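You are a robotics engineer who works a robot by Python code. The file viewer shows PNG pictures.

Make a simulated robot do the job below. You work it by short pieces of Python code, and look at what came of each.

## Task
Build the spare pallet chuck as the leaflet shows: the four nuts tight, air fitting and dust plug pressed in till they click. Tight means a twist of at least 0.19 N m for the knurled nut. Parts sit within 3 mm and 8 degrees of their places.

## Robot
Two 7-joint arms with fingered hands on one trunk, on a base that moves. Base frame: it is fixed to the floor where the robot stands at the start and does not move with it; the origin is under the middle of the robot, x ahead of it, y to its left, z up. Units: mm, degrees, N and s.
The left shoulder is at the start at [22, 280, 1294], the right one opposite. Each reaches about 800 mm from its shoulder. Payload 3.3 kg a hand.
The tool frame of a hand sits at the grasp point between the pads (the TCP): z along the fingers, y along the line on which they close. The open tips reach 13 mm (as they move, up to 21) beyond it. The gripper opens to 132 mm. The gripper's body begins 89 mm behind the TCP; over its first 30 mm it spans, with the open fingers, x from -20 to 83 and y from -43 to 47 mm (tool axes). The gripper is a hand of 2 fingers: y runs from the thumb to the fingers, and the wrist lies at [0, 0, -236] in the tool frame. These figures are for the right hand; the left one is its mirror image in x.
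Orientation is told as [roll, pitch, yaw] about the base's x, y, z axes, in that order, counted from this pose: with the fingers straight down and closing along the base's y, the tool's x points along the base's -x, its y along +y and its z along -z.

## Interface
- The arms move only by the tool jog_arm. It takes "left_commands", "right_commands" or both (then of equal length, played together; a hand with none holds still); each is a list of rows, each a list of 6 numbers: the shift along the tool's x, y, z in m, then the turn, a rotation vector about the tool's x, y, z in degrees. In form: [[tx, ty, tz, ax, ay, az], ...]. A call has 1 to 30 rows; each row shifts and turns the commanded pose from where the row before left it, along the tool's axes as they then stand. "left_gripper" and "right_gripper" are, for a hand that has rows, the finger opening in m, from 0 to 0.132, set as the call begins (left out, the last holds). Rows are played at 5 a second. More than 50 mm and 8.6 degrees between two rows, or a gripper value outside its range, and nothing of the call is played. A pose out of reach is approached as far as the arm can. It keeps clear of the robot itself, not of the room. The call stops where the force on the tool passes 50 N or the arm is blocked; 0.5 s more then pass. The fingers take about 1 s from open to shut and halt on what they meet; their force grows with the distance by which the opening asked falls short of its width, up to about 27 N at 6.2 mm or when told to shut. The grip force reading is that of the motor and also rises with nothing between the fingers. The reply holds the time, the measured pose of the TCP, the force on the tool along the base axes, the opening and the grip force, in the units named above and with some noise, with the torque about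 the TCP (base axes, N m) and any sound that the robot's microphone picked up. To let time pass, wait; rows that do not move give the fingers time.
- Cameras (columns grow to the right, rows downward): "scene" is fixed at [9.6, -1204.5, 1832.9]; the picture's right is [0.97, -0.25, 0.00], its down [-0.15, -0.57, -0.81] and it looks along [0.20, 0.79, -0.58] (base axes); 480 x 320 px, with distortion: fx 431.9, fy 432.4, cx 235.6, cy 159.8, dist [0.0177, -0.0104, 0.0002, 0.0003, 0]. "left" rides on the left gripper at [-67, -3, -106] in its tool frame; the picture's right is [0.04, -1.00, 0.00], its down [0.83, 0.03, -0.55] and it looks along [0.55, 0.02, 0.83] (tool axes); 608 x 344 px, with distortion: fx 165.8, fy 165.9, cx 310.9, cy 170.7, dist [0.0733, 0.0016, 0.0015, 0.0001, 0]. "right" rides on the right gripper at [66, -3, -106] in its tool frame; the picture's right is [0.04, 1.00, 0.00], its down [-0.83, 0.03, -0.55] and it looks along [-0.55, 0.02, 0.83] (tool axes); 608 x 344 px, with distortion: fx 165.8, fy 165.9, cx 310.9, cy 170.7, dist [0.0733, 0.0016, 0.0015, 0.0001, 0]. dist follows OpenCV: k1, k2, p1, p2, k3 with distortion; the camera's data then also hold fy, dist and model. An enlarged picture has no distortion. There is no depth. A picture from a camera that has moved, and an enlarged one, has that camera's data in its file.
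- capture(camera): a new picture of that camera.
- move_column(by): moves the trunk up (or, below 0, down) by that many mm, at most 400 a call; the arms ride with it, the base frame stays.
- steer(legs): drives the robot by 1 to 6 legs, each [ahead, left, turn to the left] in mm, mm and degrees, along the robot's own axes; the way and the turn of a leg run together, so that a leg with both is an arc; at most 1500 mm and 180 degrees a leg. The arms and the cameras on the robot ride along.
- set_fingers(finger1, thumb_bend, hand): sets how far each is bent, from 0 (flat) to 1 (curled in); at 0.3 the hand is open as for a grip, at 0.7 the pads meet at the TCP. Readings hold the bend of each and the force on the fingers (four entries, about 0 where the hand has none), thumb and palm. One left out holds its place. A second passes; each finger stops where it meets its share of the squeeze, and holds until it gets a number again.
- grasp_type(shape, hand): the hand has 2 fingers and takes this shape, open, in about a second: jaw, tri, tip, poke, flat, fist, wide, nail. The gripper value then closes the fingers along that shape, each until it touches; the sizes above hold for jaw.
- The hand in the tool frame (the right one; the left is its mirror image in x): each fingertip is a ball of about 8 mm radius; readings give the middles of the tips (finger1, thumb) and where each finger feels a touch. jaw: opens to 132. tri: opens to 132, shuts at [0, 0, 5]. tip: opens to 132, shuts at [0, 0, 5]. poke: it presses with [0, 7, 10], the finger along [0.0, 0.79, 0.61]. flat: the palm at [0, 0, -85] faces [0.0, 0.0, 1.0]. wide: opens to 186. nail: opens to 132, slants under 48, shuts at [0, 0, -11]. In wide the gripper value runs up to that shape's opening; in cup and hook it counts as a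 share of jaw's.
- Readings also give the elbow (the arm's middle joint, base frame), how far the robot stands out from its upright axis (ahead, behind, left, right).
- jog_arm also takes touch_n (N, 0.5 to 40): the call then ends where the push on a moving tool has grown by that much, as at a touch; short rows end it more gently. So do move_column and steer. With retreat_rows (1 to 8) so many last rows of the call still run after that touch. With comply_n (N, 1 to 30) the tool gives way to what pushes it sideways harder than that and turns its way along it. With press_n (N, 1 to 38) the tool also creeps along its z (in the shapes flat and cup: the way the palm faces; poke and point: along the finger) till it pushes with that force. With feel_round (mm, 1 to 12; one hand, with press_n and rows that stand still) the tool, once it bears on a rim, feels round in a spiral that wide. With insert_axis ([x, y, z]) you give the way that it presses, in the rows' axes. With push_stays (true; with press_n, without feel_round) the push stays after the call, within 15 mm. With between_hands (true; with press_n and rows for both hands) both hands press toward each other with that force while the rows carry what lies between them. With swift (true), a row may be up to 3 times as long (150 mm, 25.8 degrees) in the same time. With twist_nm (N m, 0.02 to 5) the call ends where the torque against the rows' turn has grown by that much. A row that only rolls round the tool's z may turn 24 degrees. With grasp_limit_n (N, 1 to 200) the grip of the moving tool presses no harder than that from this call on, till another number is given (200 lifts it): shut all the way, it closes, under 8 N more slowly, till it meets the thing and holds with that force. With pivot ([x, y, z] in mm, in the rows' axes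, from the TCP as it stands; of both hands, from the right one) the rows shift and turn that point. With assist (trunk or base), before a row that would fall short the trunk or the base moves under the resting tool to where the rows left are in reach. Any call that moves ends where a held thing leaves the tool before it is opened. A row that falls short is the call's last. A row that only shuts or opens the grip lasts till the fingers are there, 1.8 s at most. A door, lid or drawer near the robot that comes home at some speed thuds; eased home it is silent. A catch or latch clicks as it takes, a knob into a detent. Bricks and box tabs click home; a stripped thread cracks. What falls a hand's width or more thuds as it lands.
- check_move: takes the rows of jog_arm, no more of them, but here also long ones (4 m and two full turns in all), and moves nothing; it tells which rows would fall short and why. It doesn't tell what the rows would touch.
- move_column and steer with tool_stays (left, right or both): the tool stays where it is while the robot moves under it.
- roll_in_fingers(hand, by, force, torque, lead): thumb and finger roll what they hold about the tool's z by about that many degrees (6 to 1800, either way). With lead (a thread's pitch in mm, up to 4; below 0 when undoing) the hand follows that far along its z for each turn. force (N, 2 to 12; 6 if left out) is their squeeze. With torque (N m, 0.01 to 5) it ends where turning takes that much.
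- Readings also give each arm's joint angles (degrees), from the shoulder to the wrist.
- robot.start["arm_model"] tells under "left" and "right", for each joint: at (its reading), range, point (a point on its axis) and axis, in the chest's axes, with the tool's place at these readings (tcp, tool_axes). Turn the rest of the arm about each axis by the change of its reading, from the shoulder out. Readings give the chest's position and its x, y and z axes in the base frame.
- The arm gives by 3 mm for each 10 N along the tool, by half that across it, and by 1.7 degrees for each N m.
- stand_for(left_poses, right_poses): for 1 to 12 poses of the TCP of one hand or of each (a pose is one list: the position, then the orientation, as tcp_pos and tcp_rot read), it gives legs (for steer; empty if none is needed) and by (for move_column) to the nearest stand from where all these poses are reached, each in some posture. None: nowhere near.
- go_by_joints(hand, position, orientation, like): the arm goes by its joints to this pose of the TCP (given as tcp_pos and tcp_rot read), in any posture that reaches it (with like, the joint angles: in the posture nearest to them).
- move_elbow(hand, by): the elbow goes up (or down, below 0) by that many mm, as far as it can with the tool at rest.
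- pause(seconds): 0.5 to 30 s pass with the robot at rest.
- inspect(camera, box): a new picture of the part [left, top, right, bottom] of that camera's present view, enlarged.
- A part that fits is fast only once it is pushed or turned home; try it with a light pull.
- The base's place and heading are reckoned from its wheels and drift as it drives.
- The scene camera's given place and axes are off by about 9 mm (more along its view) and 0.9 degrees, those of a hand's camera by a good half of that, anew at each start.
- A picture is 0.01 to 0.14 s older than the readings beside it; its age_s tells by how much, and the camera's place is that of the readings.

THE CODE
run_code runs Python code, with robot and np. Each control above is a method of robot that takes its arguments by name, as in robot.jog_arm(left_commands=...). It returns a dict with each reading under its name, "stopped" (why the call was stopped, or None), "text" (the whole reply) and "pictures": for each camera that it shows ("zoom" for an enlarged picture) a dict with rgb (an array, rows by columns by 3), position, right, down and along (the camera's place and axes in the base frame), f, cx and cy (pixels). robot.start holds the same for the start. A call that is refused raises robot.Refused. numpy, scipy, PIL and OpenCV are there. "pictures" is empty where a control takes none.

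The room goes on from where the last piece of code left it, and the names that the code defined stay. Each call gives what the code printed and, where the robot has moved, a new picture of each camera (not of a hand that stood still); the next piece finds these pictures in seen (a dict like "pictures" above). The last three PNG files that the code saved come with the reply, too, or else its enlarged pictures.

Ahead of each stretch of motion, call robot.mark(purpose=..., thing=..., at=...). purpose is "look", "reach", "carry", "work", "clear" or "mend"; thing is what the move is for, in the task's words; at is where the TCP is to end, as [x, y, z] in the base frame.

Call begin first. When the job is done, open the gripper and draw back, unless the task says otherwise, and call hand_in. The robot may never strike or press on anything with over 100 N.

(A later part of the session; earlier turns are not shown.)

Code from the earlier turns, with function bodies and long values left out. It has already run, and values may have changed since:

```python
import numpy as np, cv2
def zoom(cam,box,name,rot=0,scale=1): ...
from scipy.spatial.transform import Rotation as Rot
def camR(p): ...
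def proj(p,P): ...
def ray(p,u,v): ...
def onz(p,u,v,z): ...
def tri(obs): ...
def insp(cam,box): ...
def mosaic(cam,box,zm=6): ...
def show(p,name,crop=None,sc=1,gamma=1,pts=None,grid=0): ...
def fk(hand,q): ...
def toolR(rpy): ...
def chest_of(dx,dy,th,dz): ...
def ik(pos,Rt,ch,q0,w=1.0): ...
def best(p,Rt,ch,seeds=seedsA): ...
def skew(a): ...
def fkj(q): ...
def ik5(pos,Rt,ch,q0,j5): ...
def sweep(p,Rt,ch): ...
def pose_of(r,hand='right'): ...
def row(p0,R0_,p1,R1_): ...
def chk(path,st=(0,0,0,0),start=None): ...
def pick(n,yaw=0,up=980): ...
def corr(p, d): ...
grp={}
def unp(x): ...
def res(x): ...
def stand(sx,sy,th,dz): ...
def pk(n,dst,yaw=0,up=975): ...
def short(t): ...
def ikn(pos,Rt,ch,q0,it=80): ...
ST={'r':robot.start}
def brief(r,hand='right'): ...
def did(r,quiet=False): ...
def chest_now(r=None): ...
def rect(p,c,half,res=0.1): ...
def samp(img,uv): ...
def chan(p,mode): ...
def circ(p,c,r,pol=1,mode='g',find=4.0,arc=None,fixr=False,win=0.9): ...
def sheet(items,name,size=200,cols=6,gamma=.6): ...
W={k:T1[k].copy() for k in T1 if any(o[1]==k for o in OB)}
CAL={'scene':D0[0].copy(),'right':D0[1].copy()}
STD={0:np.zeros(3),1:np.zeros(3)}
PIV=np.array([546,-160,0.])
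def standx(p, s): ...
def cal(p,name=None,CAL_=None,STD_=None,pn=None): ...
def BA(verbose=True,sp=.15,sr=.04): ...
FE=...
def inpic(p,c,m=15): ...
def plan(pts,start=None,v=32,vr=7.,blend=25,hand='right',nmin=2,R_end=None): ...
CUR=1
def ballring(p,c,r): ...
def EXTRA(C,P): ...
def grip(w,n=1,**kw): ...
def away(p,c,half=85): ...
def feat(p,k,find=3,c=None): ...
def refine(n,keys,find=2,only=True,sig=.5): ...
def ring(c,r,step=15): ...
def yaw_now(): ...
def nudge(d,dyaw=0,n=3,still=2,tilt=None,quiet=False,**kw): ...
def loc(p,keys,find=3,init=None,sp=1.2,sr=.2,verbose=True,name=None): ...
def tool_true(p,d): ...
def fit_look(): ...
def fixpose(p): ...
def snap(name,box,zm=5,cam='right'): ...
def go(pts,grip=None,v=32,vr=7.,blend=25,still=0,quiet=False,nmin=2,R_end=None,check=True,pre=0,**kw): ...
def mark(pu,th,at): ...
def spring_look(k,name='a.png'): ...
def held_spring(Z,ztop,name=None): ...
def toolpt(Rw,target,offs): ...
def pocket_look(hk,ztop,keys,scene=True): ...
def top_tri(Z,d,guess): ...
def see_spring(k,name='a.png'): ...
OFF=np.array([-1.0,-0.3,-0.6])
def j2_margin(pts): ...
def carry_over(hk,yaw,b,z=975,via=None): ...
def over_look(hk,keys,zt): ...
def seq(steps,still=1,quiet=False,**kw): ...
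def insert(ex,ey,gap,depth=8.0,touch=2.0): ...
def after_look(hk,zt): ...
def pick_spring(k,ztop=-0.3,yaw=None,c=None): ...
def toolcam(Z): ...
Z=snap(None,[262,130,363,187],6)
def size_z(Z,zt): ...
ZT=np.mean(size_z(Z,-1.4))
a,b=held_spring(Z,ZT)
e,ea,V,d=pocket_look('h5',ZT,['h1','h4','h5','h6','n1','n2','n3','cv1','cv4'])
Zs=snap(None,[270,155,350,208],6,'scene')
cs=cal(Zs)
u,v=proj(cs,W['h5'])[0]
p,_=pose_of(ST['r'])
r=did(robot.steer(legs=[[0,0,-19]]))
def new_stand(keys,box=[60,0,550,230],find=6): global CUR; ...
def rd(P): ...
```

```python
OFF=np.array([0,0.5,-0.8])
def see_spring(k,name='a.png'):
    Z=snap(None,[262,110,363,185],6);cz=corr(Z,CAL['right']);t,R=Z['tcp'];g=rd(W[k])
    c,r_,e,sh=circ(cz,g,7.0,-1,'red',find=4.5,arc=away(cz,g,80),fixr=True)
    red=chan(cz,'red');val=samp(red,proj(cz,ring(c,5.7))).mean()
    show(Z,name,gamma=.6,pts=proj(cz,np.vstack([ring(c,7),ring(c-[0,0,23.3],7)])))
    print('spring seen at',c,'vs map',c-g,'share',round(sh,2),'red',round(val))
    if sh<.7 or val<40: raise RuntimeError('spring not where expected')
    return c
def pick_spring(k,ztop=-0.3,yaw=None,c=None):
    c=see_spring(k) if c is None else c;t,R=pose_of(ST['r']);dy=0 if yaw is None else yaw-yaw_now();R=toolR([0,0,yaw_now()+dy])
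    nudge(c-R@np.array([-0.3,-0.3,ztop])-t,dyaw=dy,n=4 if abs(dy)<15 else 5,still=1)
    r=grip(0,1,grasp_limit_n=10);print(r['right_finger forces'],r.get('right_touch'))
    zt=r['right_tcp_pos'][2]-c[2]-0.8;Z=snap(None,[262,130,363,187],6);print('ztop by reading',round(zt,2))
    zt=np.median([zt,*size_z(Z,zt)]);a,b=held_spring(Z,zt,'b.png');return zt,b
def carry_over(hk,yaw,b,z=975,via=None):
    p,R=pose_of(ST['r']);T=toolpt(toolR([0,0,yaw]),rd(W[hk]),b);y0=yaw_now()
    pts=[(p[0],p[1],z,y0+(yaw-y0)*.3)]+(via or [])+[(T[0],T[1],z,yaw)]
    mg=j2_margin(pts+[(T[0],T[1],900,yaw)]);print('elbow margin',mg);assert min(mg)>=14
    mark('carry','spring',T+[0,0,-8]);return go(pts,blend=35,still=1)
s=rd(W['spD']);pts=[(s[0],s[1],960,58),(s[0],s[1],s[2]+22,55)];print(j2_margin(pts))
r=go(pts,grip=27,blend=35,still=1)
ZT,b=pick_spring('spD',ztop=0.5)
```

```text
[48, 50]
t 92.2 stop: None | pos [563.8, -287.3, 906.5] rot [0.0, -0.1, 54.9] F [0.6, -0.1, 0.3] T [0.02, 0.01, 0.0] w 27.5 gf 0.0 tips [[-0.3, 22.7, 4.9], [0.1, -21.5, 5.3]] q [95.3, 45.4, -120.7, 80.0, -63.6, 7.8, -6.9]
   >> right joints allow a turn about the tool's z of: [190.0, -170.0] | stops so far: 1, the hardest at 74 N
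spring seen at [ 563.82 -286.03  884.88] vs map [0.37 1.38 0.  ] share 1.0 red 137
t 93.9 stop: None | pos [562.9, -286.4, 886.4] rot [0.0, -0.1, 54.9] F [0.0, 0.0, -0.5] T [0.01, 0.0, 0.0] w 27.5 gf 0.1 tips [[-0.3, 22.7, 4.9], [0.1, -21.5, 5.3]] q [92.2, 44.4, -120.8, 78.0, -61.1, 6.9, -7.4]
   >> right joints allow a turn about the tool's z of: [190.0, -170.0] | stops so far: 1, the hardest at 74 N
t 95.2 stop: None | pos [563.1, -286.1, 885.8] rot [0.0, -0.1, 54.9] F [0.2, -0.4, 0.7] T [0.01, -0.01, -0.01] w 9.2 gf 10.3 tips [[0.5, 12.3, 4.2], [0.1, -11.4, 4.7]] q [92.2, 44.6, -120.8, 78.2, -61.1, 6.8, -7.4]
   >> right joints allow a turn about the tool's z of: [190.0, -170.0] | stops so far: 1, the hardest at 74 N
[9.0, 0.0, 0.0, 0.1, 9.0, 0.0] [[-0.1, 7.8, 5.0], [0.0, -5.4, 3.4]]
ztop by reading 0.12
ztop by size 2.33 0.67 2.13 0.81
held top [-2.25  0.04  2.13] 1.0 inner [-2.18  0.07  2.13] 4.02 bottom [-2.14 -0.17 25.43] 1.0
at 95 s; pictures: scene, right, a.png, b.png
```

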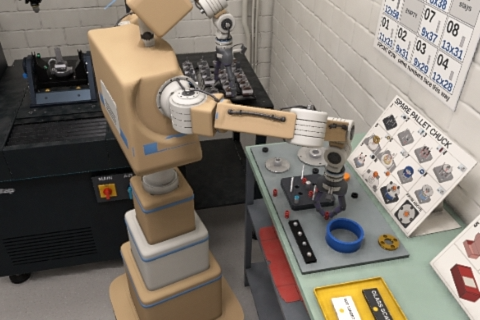

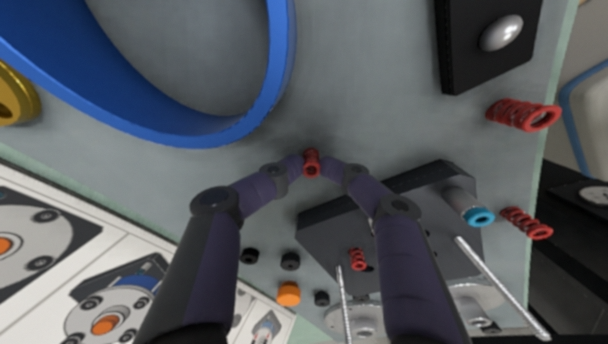

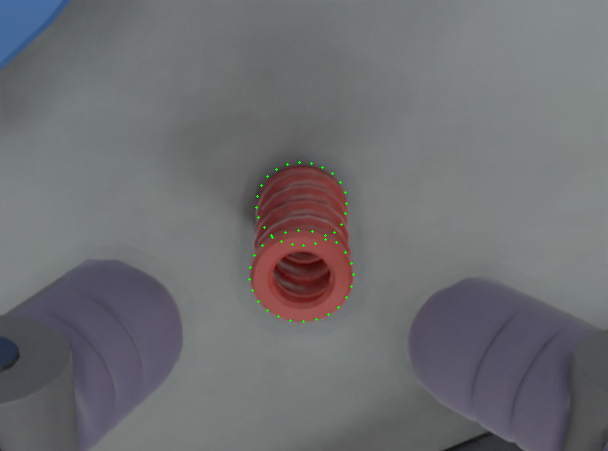

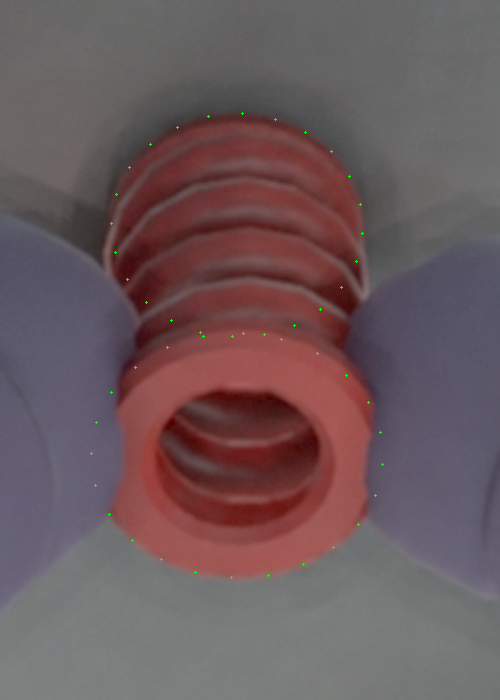

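```python
ZT=1.4
def rdv(v): return Rot.from_euler('z',-STD[CUR][2],degrees=True).apply(v)
carry_over('h4',9,[-1.7,-.1,25.3])
e,d=over_look('h4',['h1','h4','h6','n1','n2','n3','cv1'],ZT)
Z=snap(None,[262,130,363,187],6);size_z(Z,ZT)
t,R=tool_true(Z,d);X,Zs=top_tri(Z,d,t+R@[-1.7,0,ZT-.6]);print('in tool',R.T@(X-t))
show(Zs,'b.png',sc=2,gamma=.6)
```

```text
elbow margin [48, 72, 74]
t 98.2 stop: None | pos [579.4, -140.0, 975.0] rot [0.0, 0.1, 9.3] F [-1.1, 0.2, 0.6] T [0.0, 0.01, 0.01] w 9.3 gf 10.2 tips [[0.5, 12.3, 4.2], [0.1, -11.4, 4.7]] q [101.3, 23.8, -115.9, 74.1, -71.8, 15.1, 53.7]
   >> right joints allow a turn about the tool's z of: [120.0, -240.0] | stops so far: 1, the hardest at 74 N
loc [-1.04 -0.01  0.69 -0.    0.01  0.06] {'h1': 0.1, 'h4': 0.26, 'h6': 0.2, 'n2': 0.03}
true-read [ 0.87  2.06 -0.59]
held top [-1.62  0.04  1.4 ] 0.98 inner [-1.79  0.09  1.4 ] 3.98 bottom [-1.83 -0.28 24.7 ] 1.0
foot - pocket [ 0.11 -0.58 66.59]
ztop by size 3.83 0.67 2.07 0.81
tri top [ 581.61 -137.65  973.53] [0.07 0.07] r 3.95 3.91 0.62
in tool [-1.37  0.07  0.88]
at 98 s; pictures: scene, right, c.png, a.png, b.png
```

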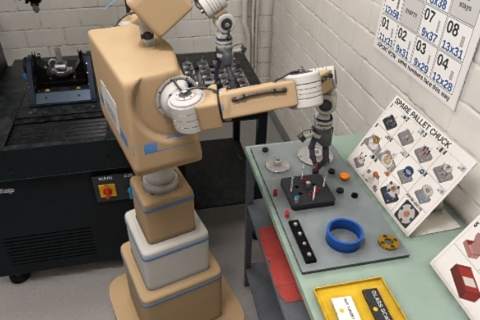

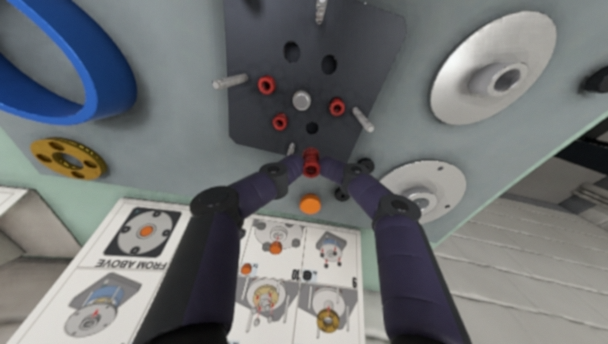

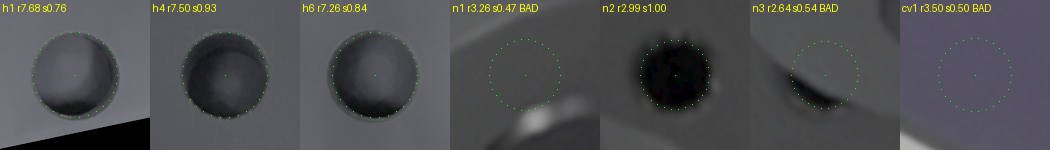

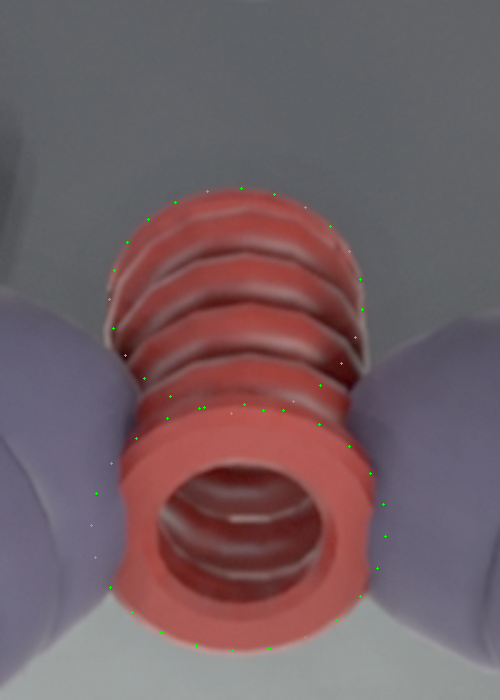

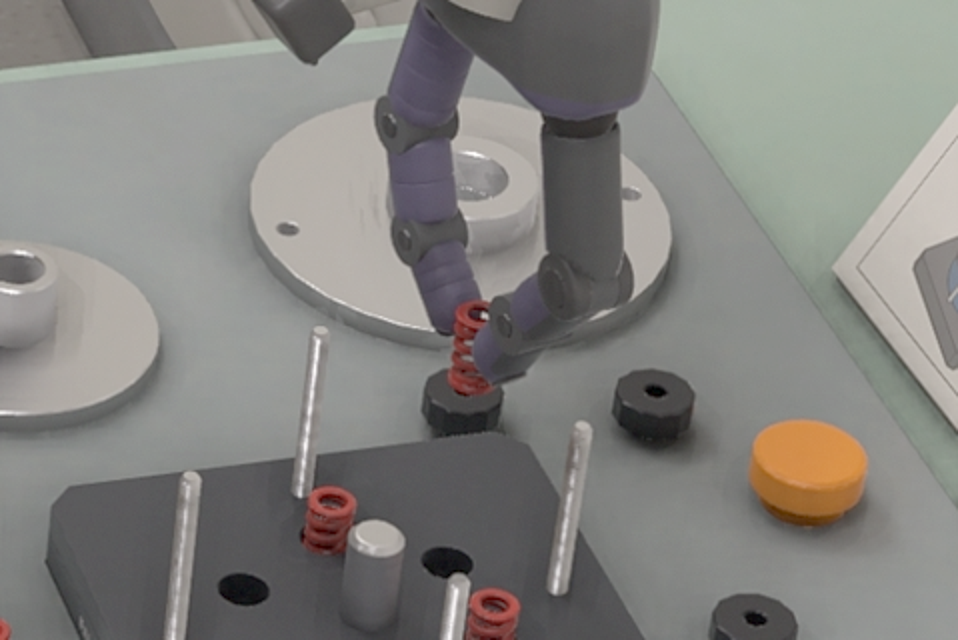

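```python
def check_springs(hs,name='d.png'):
    Zs=snap(None,[275,160,355,213],6,'scene');cs=cal(Zs);u,v=proj(cs,W['post'])[0]
    show(Zs,name,crop=[u-100,v-50,u+100,v+115],sc=5,gamma=.55,pts=proj(cs,np.vstack([ring(W[h]+[0,0,13.5],7,20) for h in hs])))
check_springs(['h2','h3','h5'])
r=nudge(rdv(-e+[0,0,4.5]),n=8,still=1,touch_n=3)
e,ea,V,d=pocket_look('h4',ZT,['h1','h4','h6','n1','n2','n3','cv1'],scene=True)
import os;os.utime('d.png')
```

```text
t 101.1 stop: None | pos [579.4, -141.1, 912.1] rot [0.0, 0.1, 9.3] F [0.5, 0.2, -0.1] T [-0.02, 0.02, -0.01] w 9.3 gf 10.5 tips [[0.5, 12.3, 4.2], [0.1, -11.4, 4.7]] q [93.0, 22.1, -117.4, 68.9, -65.9, 11.3, 51.8]
   >> right joints allow a turn about the tool's z of: [130.0, -240.0] | stops so far: 1, the hardest at 74 N
loc [-0.47  0.79  1.02 -0.17 -0.07  0.03] {'h4': 0.09, 'n1': 0.07, 'n2': 0.05}
held top [-1.75  0.14  1.4 ] 1.0 inner [-1.78  0.09  1.4 ] 3.98 bottom [-1.68 -0.02 24.7 ] 0.82
true-read [ 1.27  2.88 -0.6 ] top [ 0.39 -0.44 27.57] bottom - pocket [ 0.24 -0.61  4.27]
at 101 s; pictures: scene, right, a.png, b.png, d.png
```

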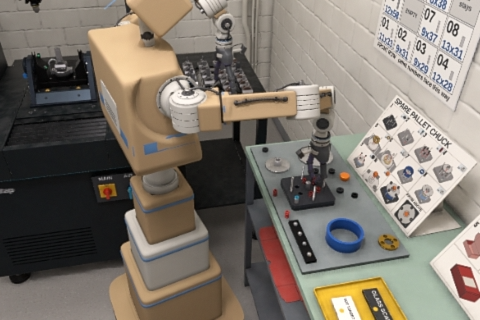

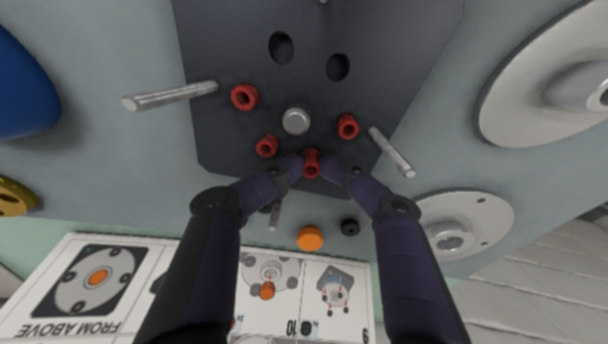

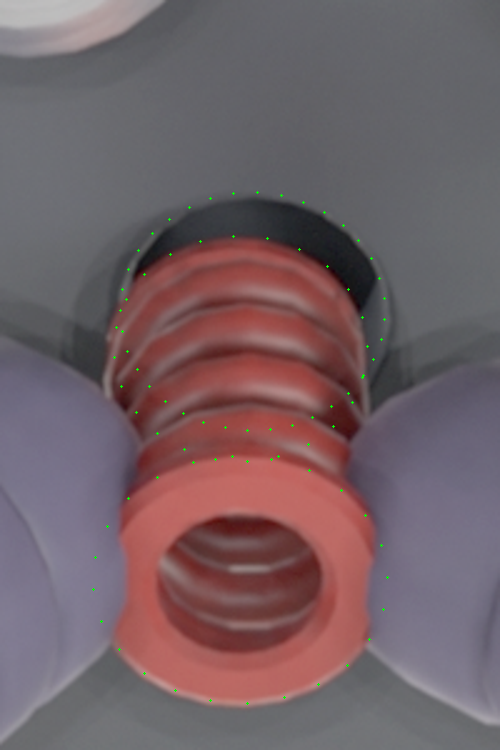

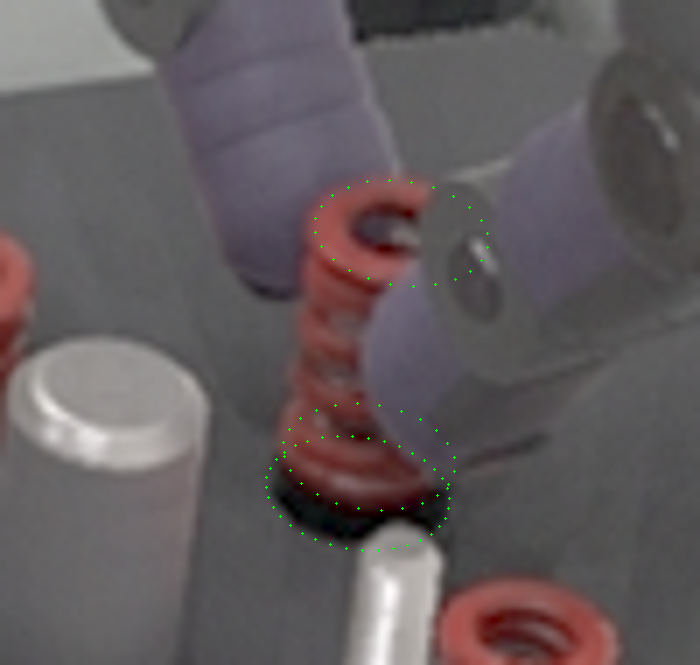

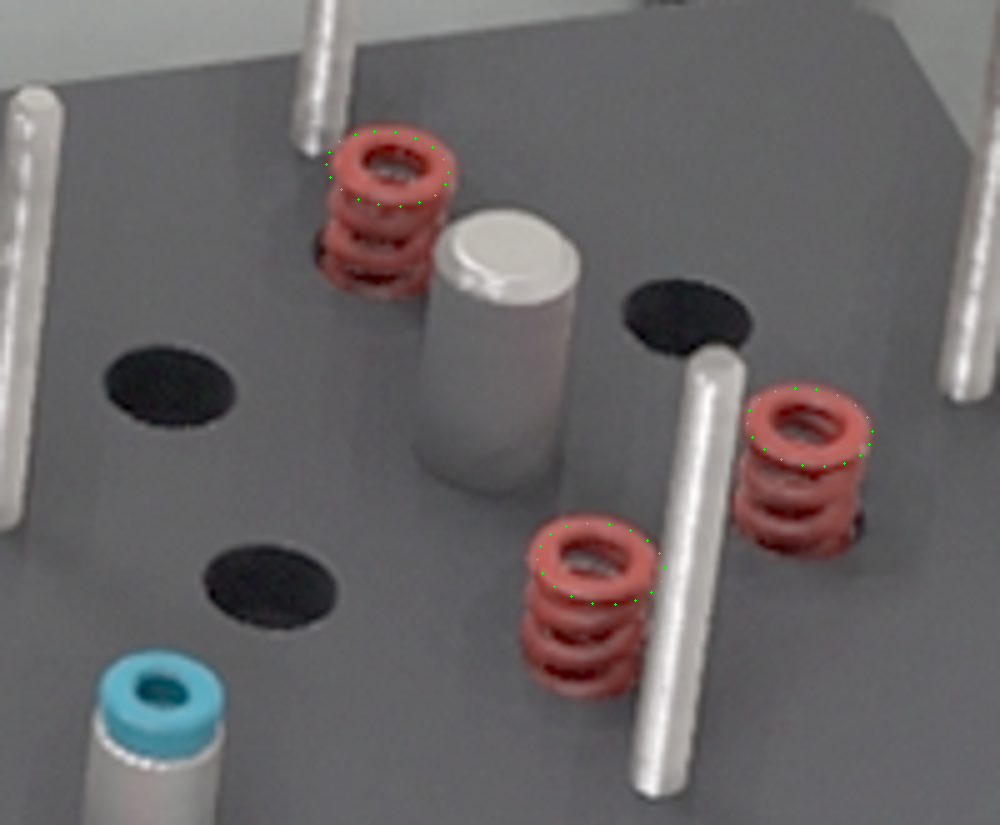

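```python
r=insert(-.1,-.7,3.7,depth=7.0);after_look('h4',ZT)
```

```text
t 103.2 stop: None | pos [579.7, -139.8, 900.9] rot [0.0, 0.1, 9.3] F [0.2, 0.0, -0.5] T [0.01, 0.0, 0.0] w 9.3 gf 9.6 tips [[0.5, 12.3, 4.2], [0.1, -11.4, 4.7]] q [91.6, 21.5, -117.6, 67.5, -64.9, 10.9, 51.5]
   >> right joints allow a turn about the tool's z of: [130.0, -240.0] | stops so far: 1, the hardest at 74 N
[0.03, -0.25, -0.06] [9.1, 0.0, 0.1, 0.0, 9.0, 0.0]
held top [-2.01  0.01  1.4 ] 0.7 inner [-1.78  0.07  1.4 ] 3.96 bottom [-4.03 -0.27 24.7 ] 1.0
at 103 s; pictures: scene, right, a.png
```

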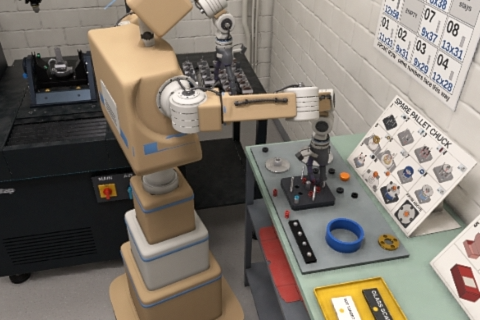

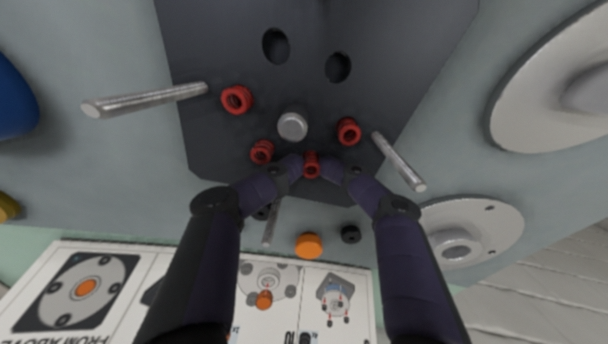

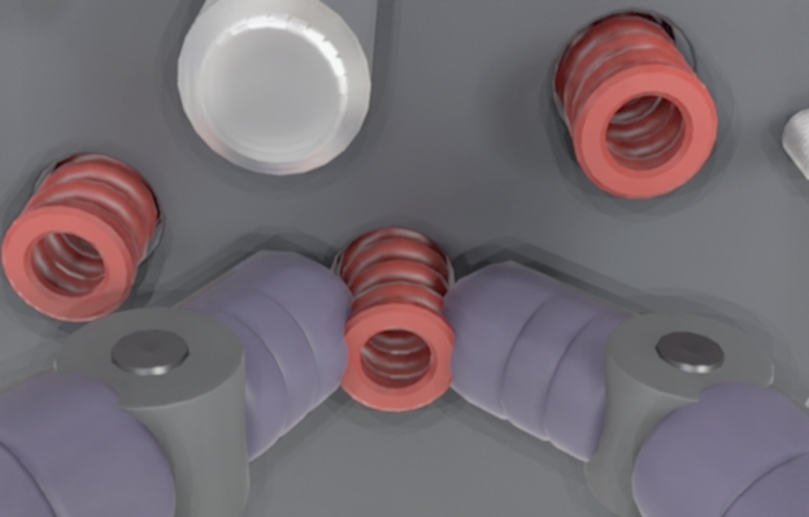

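```python
def release_up(w,z=968,thing='spring'):
    p,_=pose_of(ST['r']);mark('clear',thing,[p[0],p[1],z]);return go([(p[0],p[1],z,yaw_now())],grip=w,pre=1,v=18,quiet=True)
def reach_spring(k,yaw,z=975):
    p,_=pose_of(ST['r']);s=rd(W[k]);mark('reach','spring',s)
    pts=[(p[0]+(s[0]-p[0])*.15,p[1]+(s[1]-p[1])*.15,z,yaw_now()),(s[0],s[1],z,yaw),(s[0],s[1],s[2]+22,yaw)];mg=j2_margin(pts);print(mg);assert min(mg)>=14
    return go(pts,grip=27,blend=[15,28],still=1,v=28)
release_up(20);OFF=np.array([0,0,-.8])
reach_spring('spB',8)
check_springs(['h2','h3','h4','h5'])
ZT,b=pick_spring('spB',ztop=-0.8)
```

```text
[67, 39, 41]
t 109.1 stop: None | pos [442.0, -248.8, 906.4] rot [-0.4, -0.2, 7.8] F [-0.1, 0.1, 0.3] T [-0.02, 0.01, 0.0] w 27.4 gf 0.0 tips [[0.1, 22.2, 5.5], [-0.2, -21.6, 4.5]] q [98.5, 52.7, -122.5, 118.2, -64.6, -8.0, 67.0]
   >> right joints allow a turn about the tool's z of: [100.0, -240.0] | stops so far: 1, the hardest at 74 N
spring seen at [ 442.06 -248.93  884.88] vs map [ 0.4 -0.8  0. ] share 1.0 red 148
t 110.4 stop: None | pos [440.7, -247.6, 883.2] rot [-0.4, -0.2, 7.8] F [0.0, 0.0, 0.2] T [0.0, 0.0, 0.05] w 27.4 gf 0.0 tips [[0.1, 22.2, 5.5], [-0.2, -21.6, 4.5]] q [94.6, 51.8, -123.0, 115.7, -61.8, -10.4, 65.3]
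   >> right joints allow a turn about the tool's z of: [110.0, -240.0] | stops so far: 1, the hardest at 74 N
t 111.9 stop: None | pos [440.7, -247.6, 883.4] rot [-0.4, -0.2, 7.8] F [0.7, -0.2, -1.1] T [0.0, 0.0, 0.02] w 11.7 gf 9.8 tips [[0.4, 11.1, 4.1], [-0.8, -12.6, 4.2]] q [94.6, 51.8, -123.0, 115.7, -61.8, -10.4, 65.3]
   >> right joints allow a turn about the tool's z of: [110.0, -240.0] | stops so far: 1, the hardest at 74 N
[7.9, 0.1, 0.0, 0.0, 7.9, 0.0] [[-1.3, 5.6, 5.1], [0.6, -6.9, 4.0]]
ztop by reading -2.28
ztop by size 0.93 0.88 0.02 0.9
held top [-2.08 -0.66  0.02] 1.0 inner [-1.9  -0.81  0.02] 3.85 bottom [-2.2  -0.55 23.32] 1.0
at 112 s; pictures: scene, right, d.png, a.png, b.png
```

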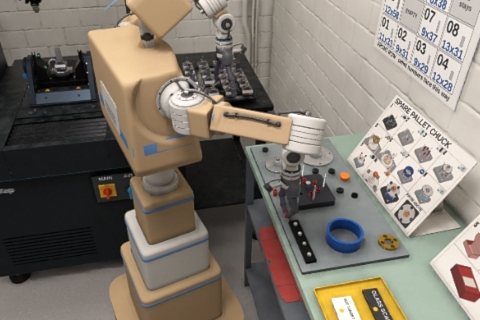

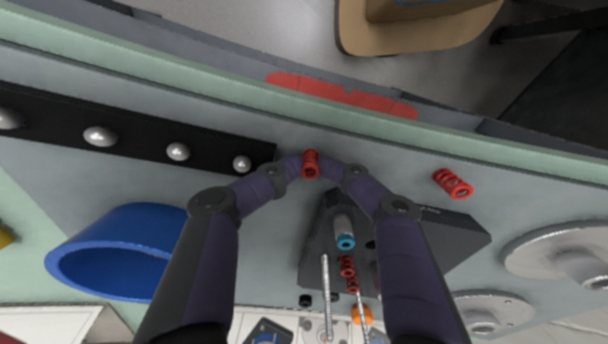

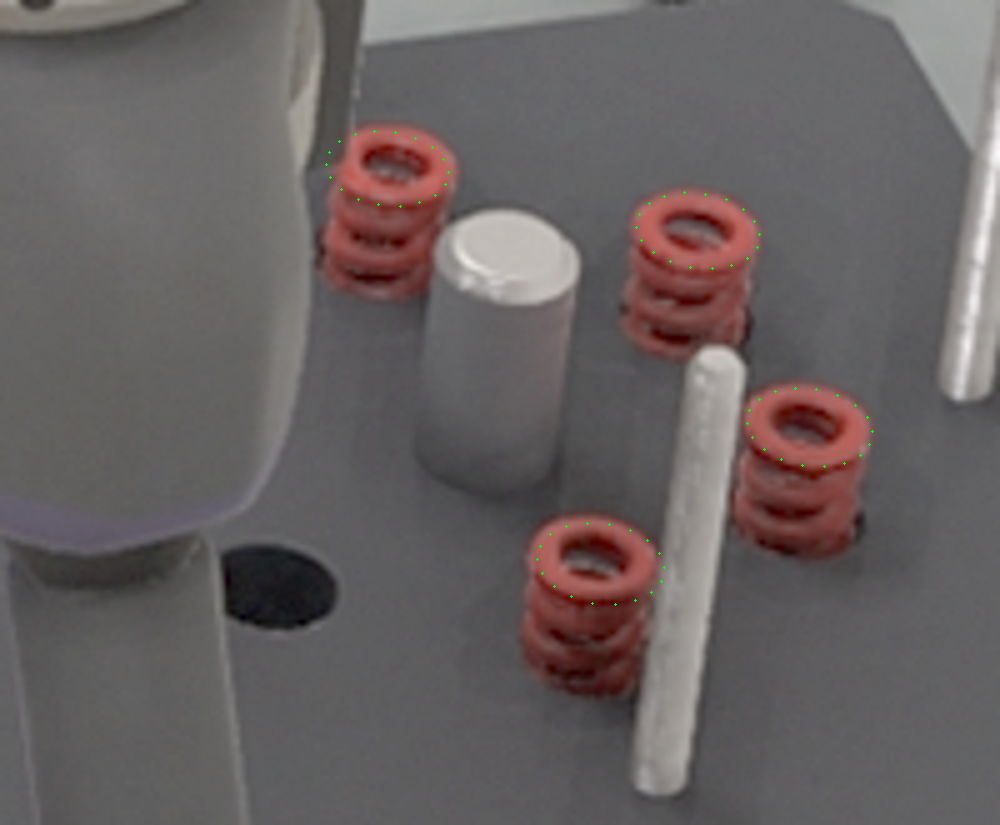

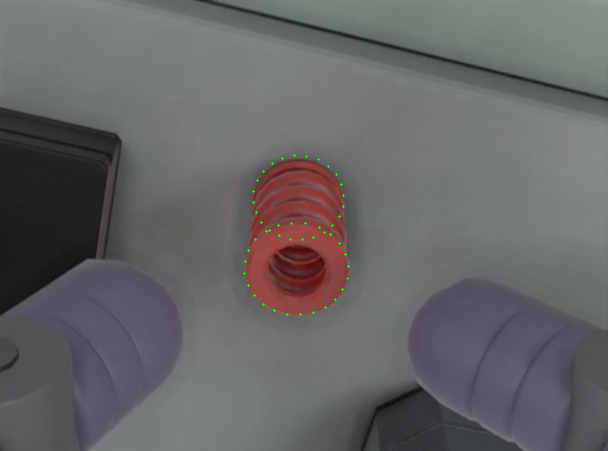

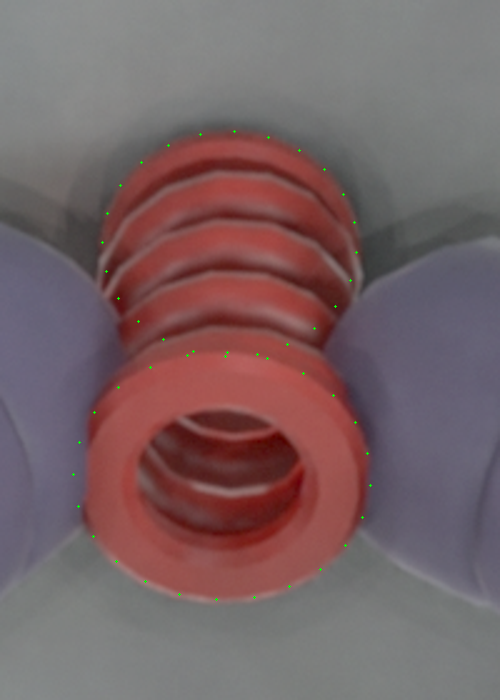

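```python
carry_over('h1',8,b+[0,0,.6])
W['fitP']=W['port']+[0,0,25.1];grp['fitP']='fitP';FE['fitP']=(3.0,1,'g')
e,d=over_look('h1',['h1','h6','fitP','spA','n1','n2','n3'],ZT)
V=snap(None,[200,60,420,200],6);cv_=cal(V,None,pn=d)
its=[]
for k,r0 in [('post',6.4),('sN',2.1),('sR',2.1),('sL',2.1),('sF',2.1)]:
    if inpic(cv_,W[k]):
        c,r_,e_,sh=circ(cv_,W[k],r0,0,'lin',find=1,win=.5);its.append((cv_,c,r_,f'{k} r{r_:.2f} s{sh:.2f}'));print(k,c-W[k],r_,sh)
sheet(its,'b.png',250,5,gamma=1.2)
Z=snap(None,[262,130,363,187],6);t,R=tool_true(Z,d);X,Zs=top_tri(Z,d,t+R@[-2,-.7,ZT-.6]);print('in tool',R.T@(X-t))
```

```text
elbow margin [40, 60, 61]
t 114.2 stop: None | pos [515.0, -172.1, 976.2] rot [0.0, 0.2, 7.9] F [0.2, 0.5, -0.8] T [-0.03, 0.01, 0.01] w 11.7 gf 9.8 tips [[0.4, 11.1, 4.1], [-0.8, -12.6, 4.2]] q [104.5, 36.2, -115.0, 99.8, -71.7, 8.5, 67.2]
   >> right joints allow a turn about the tool's z of: [110.0, -240.0] | stops so far: 1, the hardest at 74 N
loc [-0.75  0.59  0.5  -0.07 -0.09 -0.01] {'h1': 0.05, 'h6': 0.12, 'fitP': 0.23, 'spA': 0.21, 'n1': 0.16, 'n2': 0.06}
true-read [ 1.23  2.17 -0.17]
held top [-2.   -0.46  0.02] 0.88 inner [-2.13 -0.71  0.02] 4.01 bottom [-2.12 -0.55 23.32] 1.0
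foot - pocket [ 0.55  0.17 69.58]
post [ 0.91 -1.11  0.  ] 6.448524712680368 0.4444444444444444
sN [-0.38 -0.12  0.  ] 3.025545713754862 0.7888888888888889
sR [-0.97 -1.47  0.  ] 2.2171377431707566 0.5333333333333333
sL [-0.57 -0.11  0.  ] 2.005082378344846 0.6
tri top [ 518.62 -170.38  977.  ] [0.69 0.69] r 3.99 5.24 0.54
in tool [-2.3  -0.79 -0.98]
at 114 s; pictures: scene, right, c.png, a.png, b.png
```

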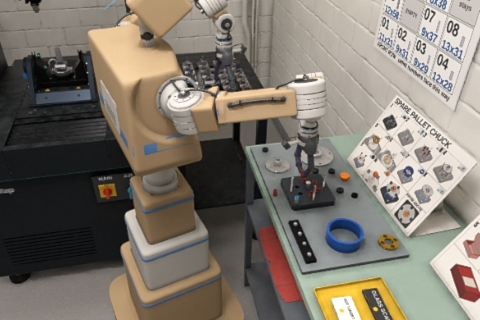

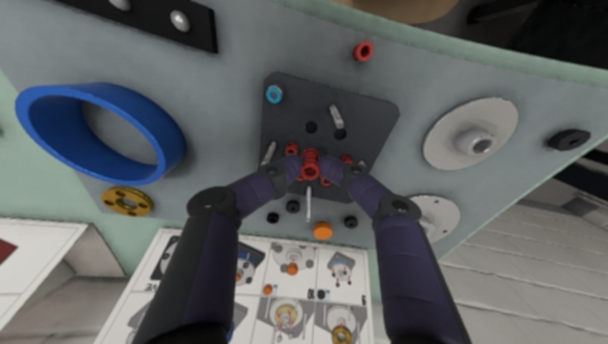

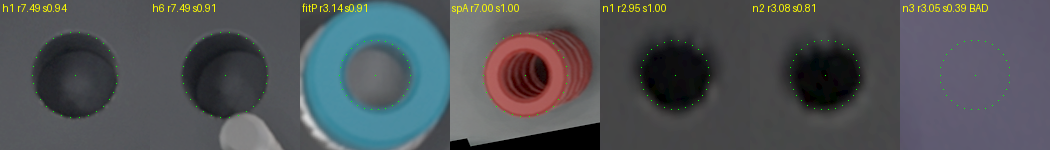

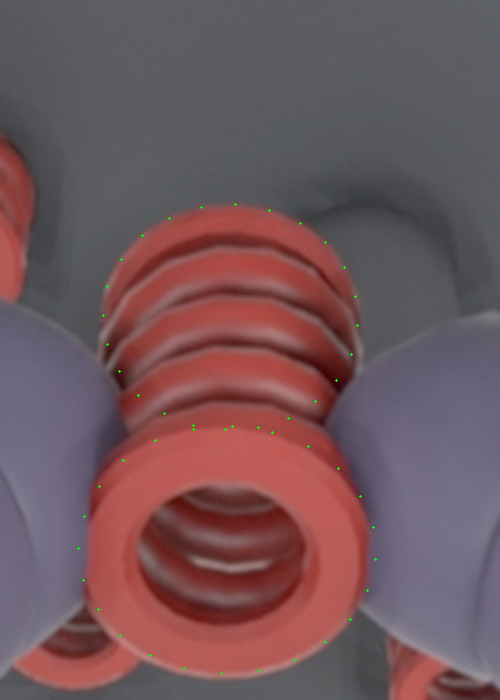

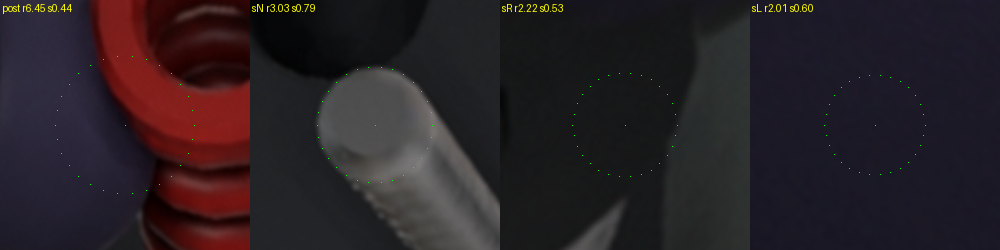

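```python
ZT=-0.4
def pocket_look(hk,ztop,keys,scene=True):
    V=snap(None,[150,40,470,270],4.5);Z=snap(None,[262,125,363,185],6)
    d=loc(V,keys,name='c.png');cz=cal(Z,None,pn=d)
    # the target pocket's own near rim
    a0=np.degrees(np.arctan2(*(cz['position']-W[hk])[1::-1]))
    pc=circ(cz,W[hk],7.5,1,'g',find=.8,arc=[a0-70,a0+70],fixr=True,win=.5);print('rim - map',pc[0]-W[hk],round(pc[3],2))
    t,R=tool_true(V,d);a,b=held_spring(Z,ztop);Bw=t+R@b;Aw=t+R@a
    print('true-read',t-V['tcp'][0],'top',Aw-W[hk],'bottom - pocket',Bw-W[hk],'bottom - rim',Bw-pc[0])
    pts=np.vstack([ring(Aw,7),ring(Bw,7),ring(W[hk],7.5,10)])
    show(Z,'a.png',crop=[200,40,400,340],sc=2.5,gamma=.55,pts=proj(cz,pts))
    if scene:
        su,sv=proj(cal({**seen['scene'],'cam':'scene','stand':CUR}),W[hk])[0]
        Zs=snap(None,[su-40,sv-32,su+40,sv+21],6,'scene');cs=cal(Zs);u,v=proj(cs,W[hk])[0]
        show(Zs,'b.png',crop=[u-50,v-70,u+50,v+25],sc=7,gamma=.55,pts=proj(cs,pts))
    return Bw-W[hk],Aw-W[hk],V,d
r=nudge(rdv(-e+[0.2,0,4.3]),n=8,still=1,touch_n=3)
e,ea,V,d=pocket_look('h1',ZT,['h6','fitP','spA','n1','n2','n3'])
```

```text
t 117.2 stop: None | pos [515.4, -172.3, 909.3] rot [0.1, 0.3, 7.9] F [-0.1, 0.4, 0.2] T [-0.01, 0.01, 0.01] w 11.0 gf 9.9 tips [[0.2, 11.9, 4.9], [-0.8, -12.6, 4.2]] q [95.1, 34.6, -117.0, 94.7, -65.4, 2.0, 64.3]
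   >> right joints allow a turn about the tool's z of: [110.0, -240.0] | stops so far: 1, the hardest at 74 N
loc [-0.11  0.13 -0.15  0.02 -0.04  0.09] {'fitP': 0.02, 'n1': 0.08, 'n2': 0.04}
rim - map [-0.05 -0.01  0.  ] 0.98
held top [-1.84 -0.03 -0.4 ] 0.98 inner [-1.76 -0.01 -0.4 ] 3.96 bottom [-1.53 -0.33 22.9 ] 0.86
true-read [0.54 2.61 0.21] top [ 0.02  0.86 27.38] bottom - pocket [-0.35  0.54  4.08] bottom - rim [-0.3   0.55  4.08]
at 117 s; pictures: scene, right, c.png, a.png, b.png
```

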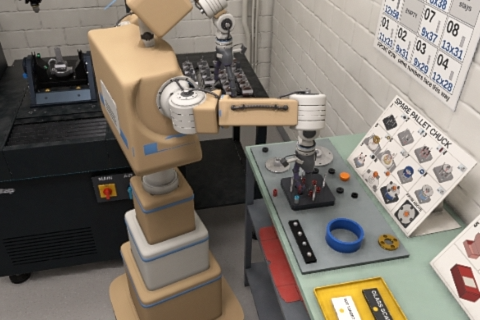

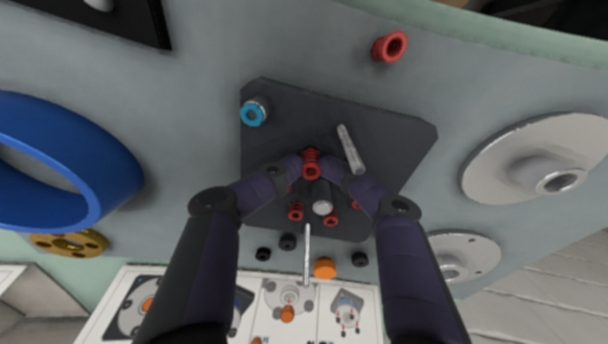

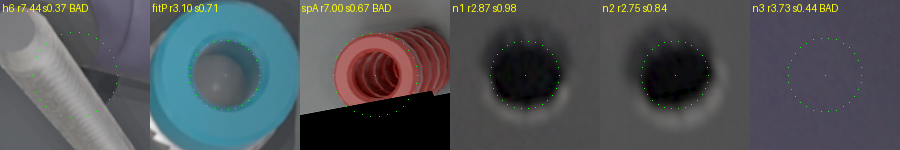

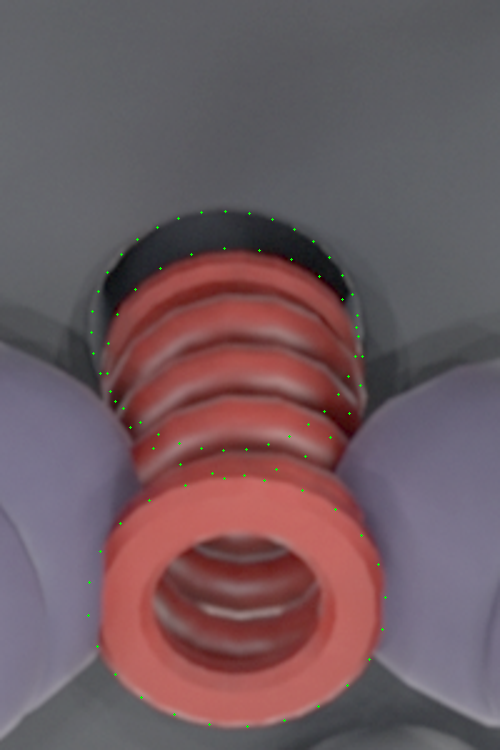

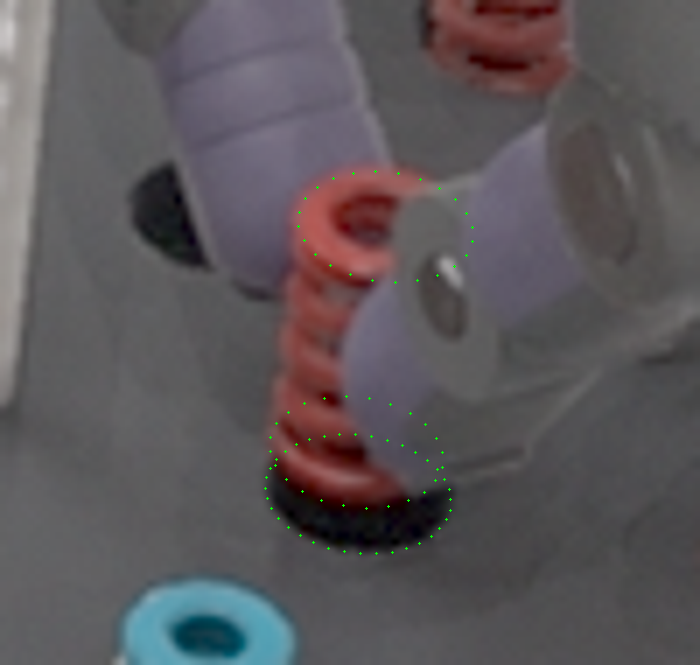

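```python
r=insert(-.3,.55,3.5,depth=7.0);after_look('h1',ZT)
```

```text
t 119.4 stop: None | pos [515.0, -174.1, 899.2] rot [0.1, 0.2, 7.9] F [-0.2, -0.5, -1.0] T [-0.01, 0.03, -0.01] w 11.0 gf 10.4 tips [[0.2, 11.9, 4.9], [-0.8, -12.6, 4.2]] q [93.7, 34.3, -117.3, 93.6, -64.4, 1.2, 63.5]
   >> right joints allow a turn about the tool's z of: [110.0, -240.0] | stops so far: 1, the hardest at 74 N
[-0.19, 0.45, 0.3] [7.7, 0.0, 0.0, 0.0, 7.7, 0.0]
held top [-1.96 -0.1  -0.4 ] 0.88 inner [-1.77 -0.02 -0.4 ] 3.95 bottom [-4.15 -0.76 22.9 ] 0.75
at 119 s; pictures: scene, right, a.png
```

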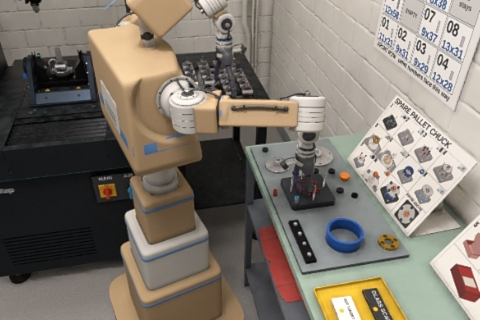

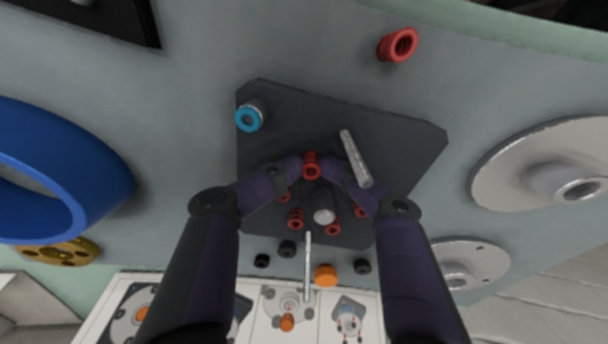

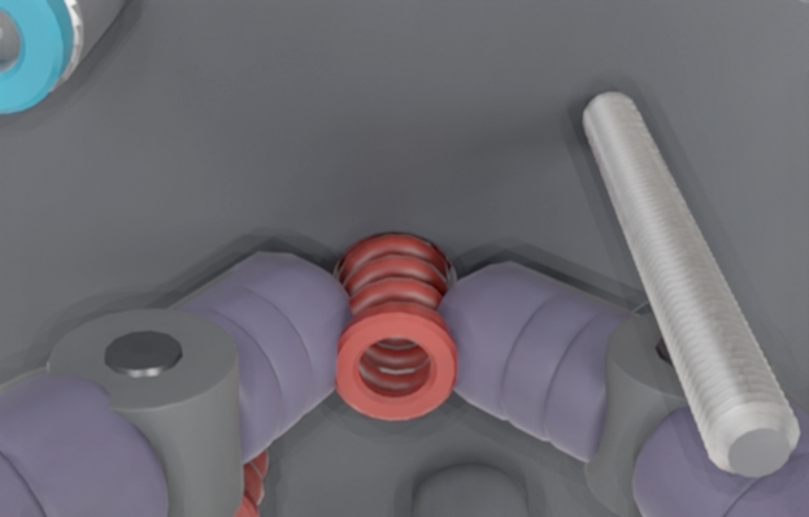

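```python
release_up(21)
reach_spring('spA',-14)
ZT,b=pick_spring('spA',ztop=-0.5)
```

```text
[59, 62, 64]
t 123.8 stop: None | pos [439.9, -137.0, 905.8] rot [0.2, -0.3, -13.8] F [0.5, -0.1, 0.0] T [0.01, 0.02, 0.04] w 27.0 gf 0.0 tips [[0.3, 22.4, 5.0], [-0.2, -21.4, 4.7]] q [93.9, 31.7, -116.1, 113.1, -66.3, -7.1, 105.7]
   >> right joints allow a turn about the tool's z of: [70.0, -280.0] | stops so far: 1, the hardest at 74 N
spring seen at [ 439.53 -137.64  884.88] vs map [-0.55 -0.69  0.  ] share 1.0 red 161
t 125.2 stop: None | pos [439.4, -136.6, 885.2] rot [0.3, -0.3, -13.9] F [-0.5, 0.9, -0.5] T [-0.03, -0.02, -0.01] w 27.0 gf 0.0 tips [[0.3, 22.4, 5.0], [-0.2, -21.4, 4.7]] q [90.5, 31.1, -117.0, 110.6, -64.3, -9.6, 103.7]
   >> right joints allow a turn about the tool's z of: [70.0, -280.0] | stops so far: 1, the hardest at 74 N
t 126.6 stop: None | pos [439.5, -136.7, 885.2] rot [0.3, -0.3, -13.9] F [0.4, -0.6, -0.6] T [-0.01, 0.03, -0.05] w 9.6 gf 9.4 tips [[0.1, 12.3, 4.2], [0.3, -11.9, 3.7]] q [90.5, 31.1, -117.0, 110.6, -64.3, -9.6, 103.7]
   >> right joints allow a turn about the tool's z of: [70.0, -280.0] | stops so far: 1, the hardest at 74 N
[8.9, 0.0, 0.0, 0.0, 8.9, 0.0] [[-0.6, 7.2, 4.8], [0.4, -5.6, 4.5]]
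ztop by reading -0.48
ztop by size 1.05 0.9 0.63 0.84
held top [-2.85  0.49  0.63] 1.0 inner [-2.68  0.44  0.63] 4.03 bottom [-2.6   0.38 23.93] 1.0
at 127 s; pictures: scene, right, a.png, b.png
```

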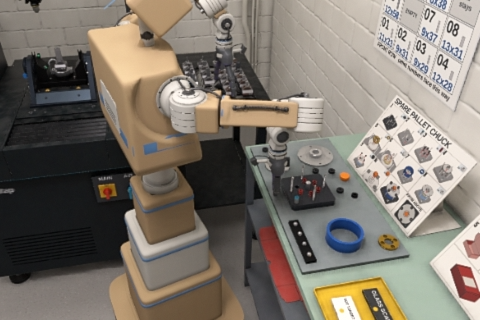

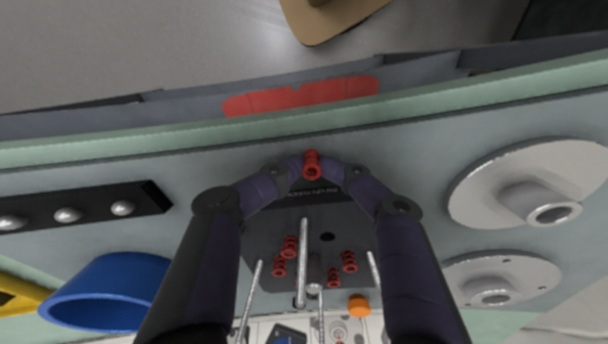

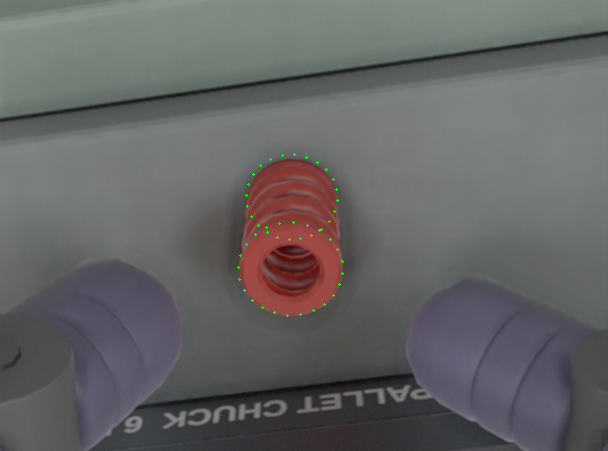

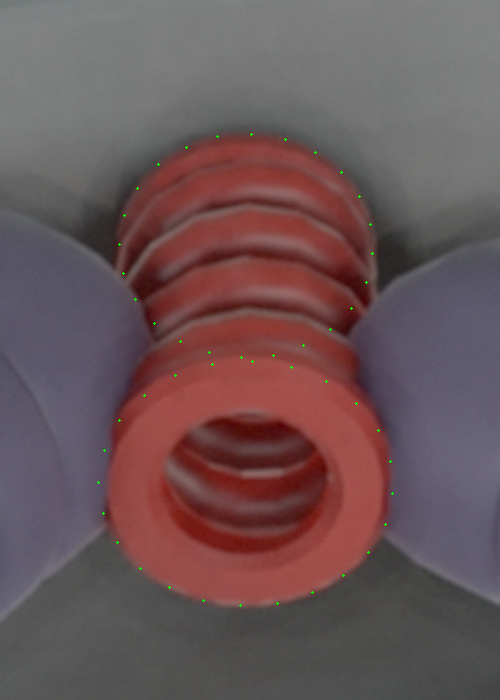

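```python
ZT=0.1
carry_over('h6',-14,[-2.3,.4,24.0])
e,d=over_look('h6',['h6','fitP','n1','n2','n3','cv1','cv4'],ZT)
assert np.abs(e[:2]).max()<4
r=nudge(rdv(-e+[0,0,4.3]),n=8,still=1,touch_n=3)
e,ea,V,d=pocket_look('h6',ZT,['fitP','n1','n2','n3','cv1','cv4'])
```

```text
elbow margin [62, 66, 68]
t 128.4 stop: None | pos [516.9, -134.5, 975.8] rot [0.0, 0.3, -13.9] F [0.7, 0.6, -0.4] T [0.03, 0.0, -0.02] w 9.7 gf 10.4 tips [[0.1, 12.3, 4.2], [0.3, -11.9, 3.7]] q [105.4, 29.0, -117.0, 96.9, -69.1, 10.8, 93.1]
   >> right joints allow a turn about the tool's z of: [80.0, -270.0] | stops so far: 1, the hardest at 74 N
loc [-0.8   0.33  1.01 -0.02  0.07  0.18] {'h6': 0.01, 'fitP': 0.02, 'cv1': 0.01}
true-read [ 0.85  1.54 -0.68]
held top [-2.22  0.34  0.1 ] 1.0 inner [-2.35  0.65  0.1 ] 4.0 bottom [-2.25  0.4  23.4 ] 1.0
foot - pocket [ 0.32  1.15 68.58]
t 131.4 stop: None | pos [517.3, -136.2, 910.1] rot [0.0, 0.2, -13.9] F [-0.5, 0.0, 0.2] T [0.0, -0.07, -0.04] w 9.7 gf 10.4 tips [[0.1, 12.3, 4.2], [0.3, -11.9, 3.7]] q [96.3, 27.3, -120.2, 91.9, -62.4, 4.4, 90.7]
   >> right joints allow a turn about the tool's z of: [90.0, -270.0] | stops so far: 1, the hardest at 74 N
loc [-0.13 -0.22 -0.39 -0.06  0.13  0.04] {'fitP': 0.01, 'n1': 0.04, 'n2': 0.48, 'cv1': 0.19}
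rim - map [-0.12  0.31  0.  ] 0.98
held top [-2.54  0.61  0.1 ] 0.85 inner [-2.35  0.66  0.1 ] 4.01 bottom [-1.99  0.45 23.4 ] 0.86
true-read [-0.31  2.34  0.14] top [ 0.04  0.4  27.61] bottom - pocket [-0.65  0.35  4.31] bottom - rim [-0.52  0.04  4.31]
at 131 s; pictures: scene, right, c.png, a.png, b.png
```

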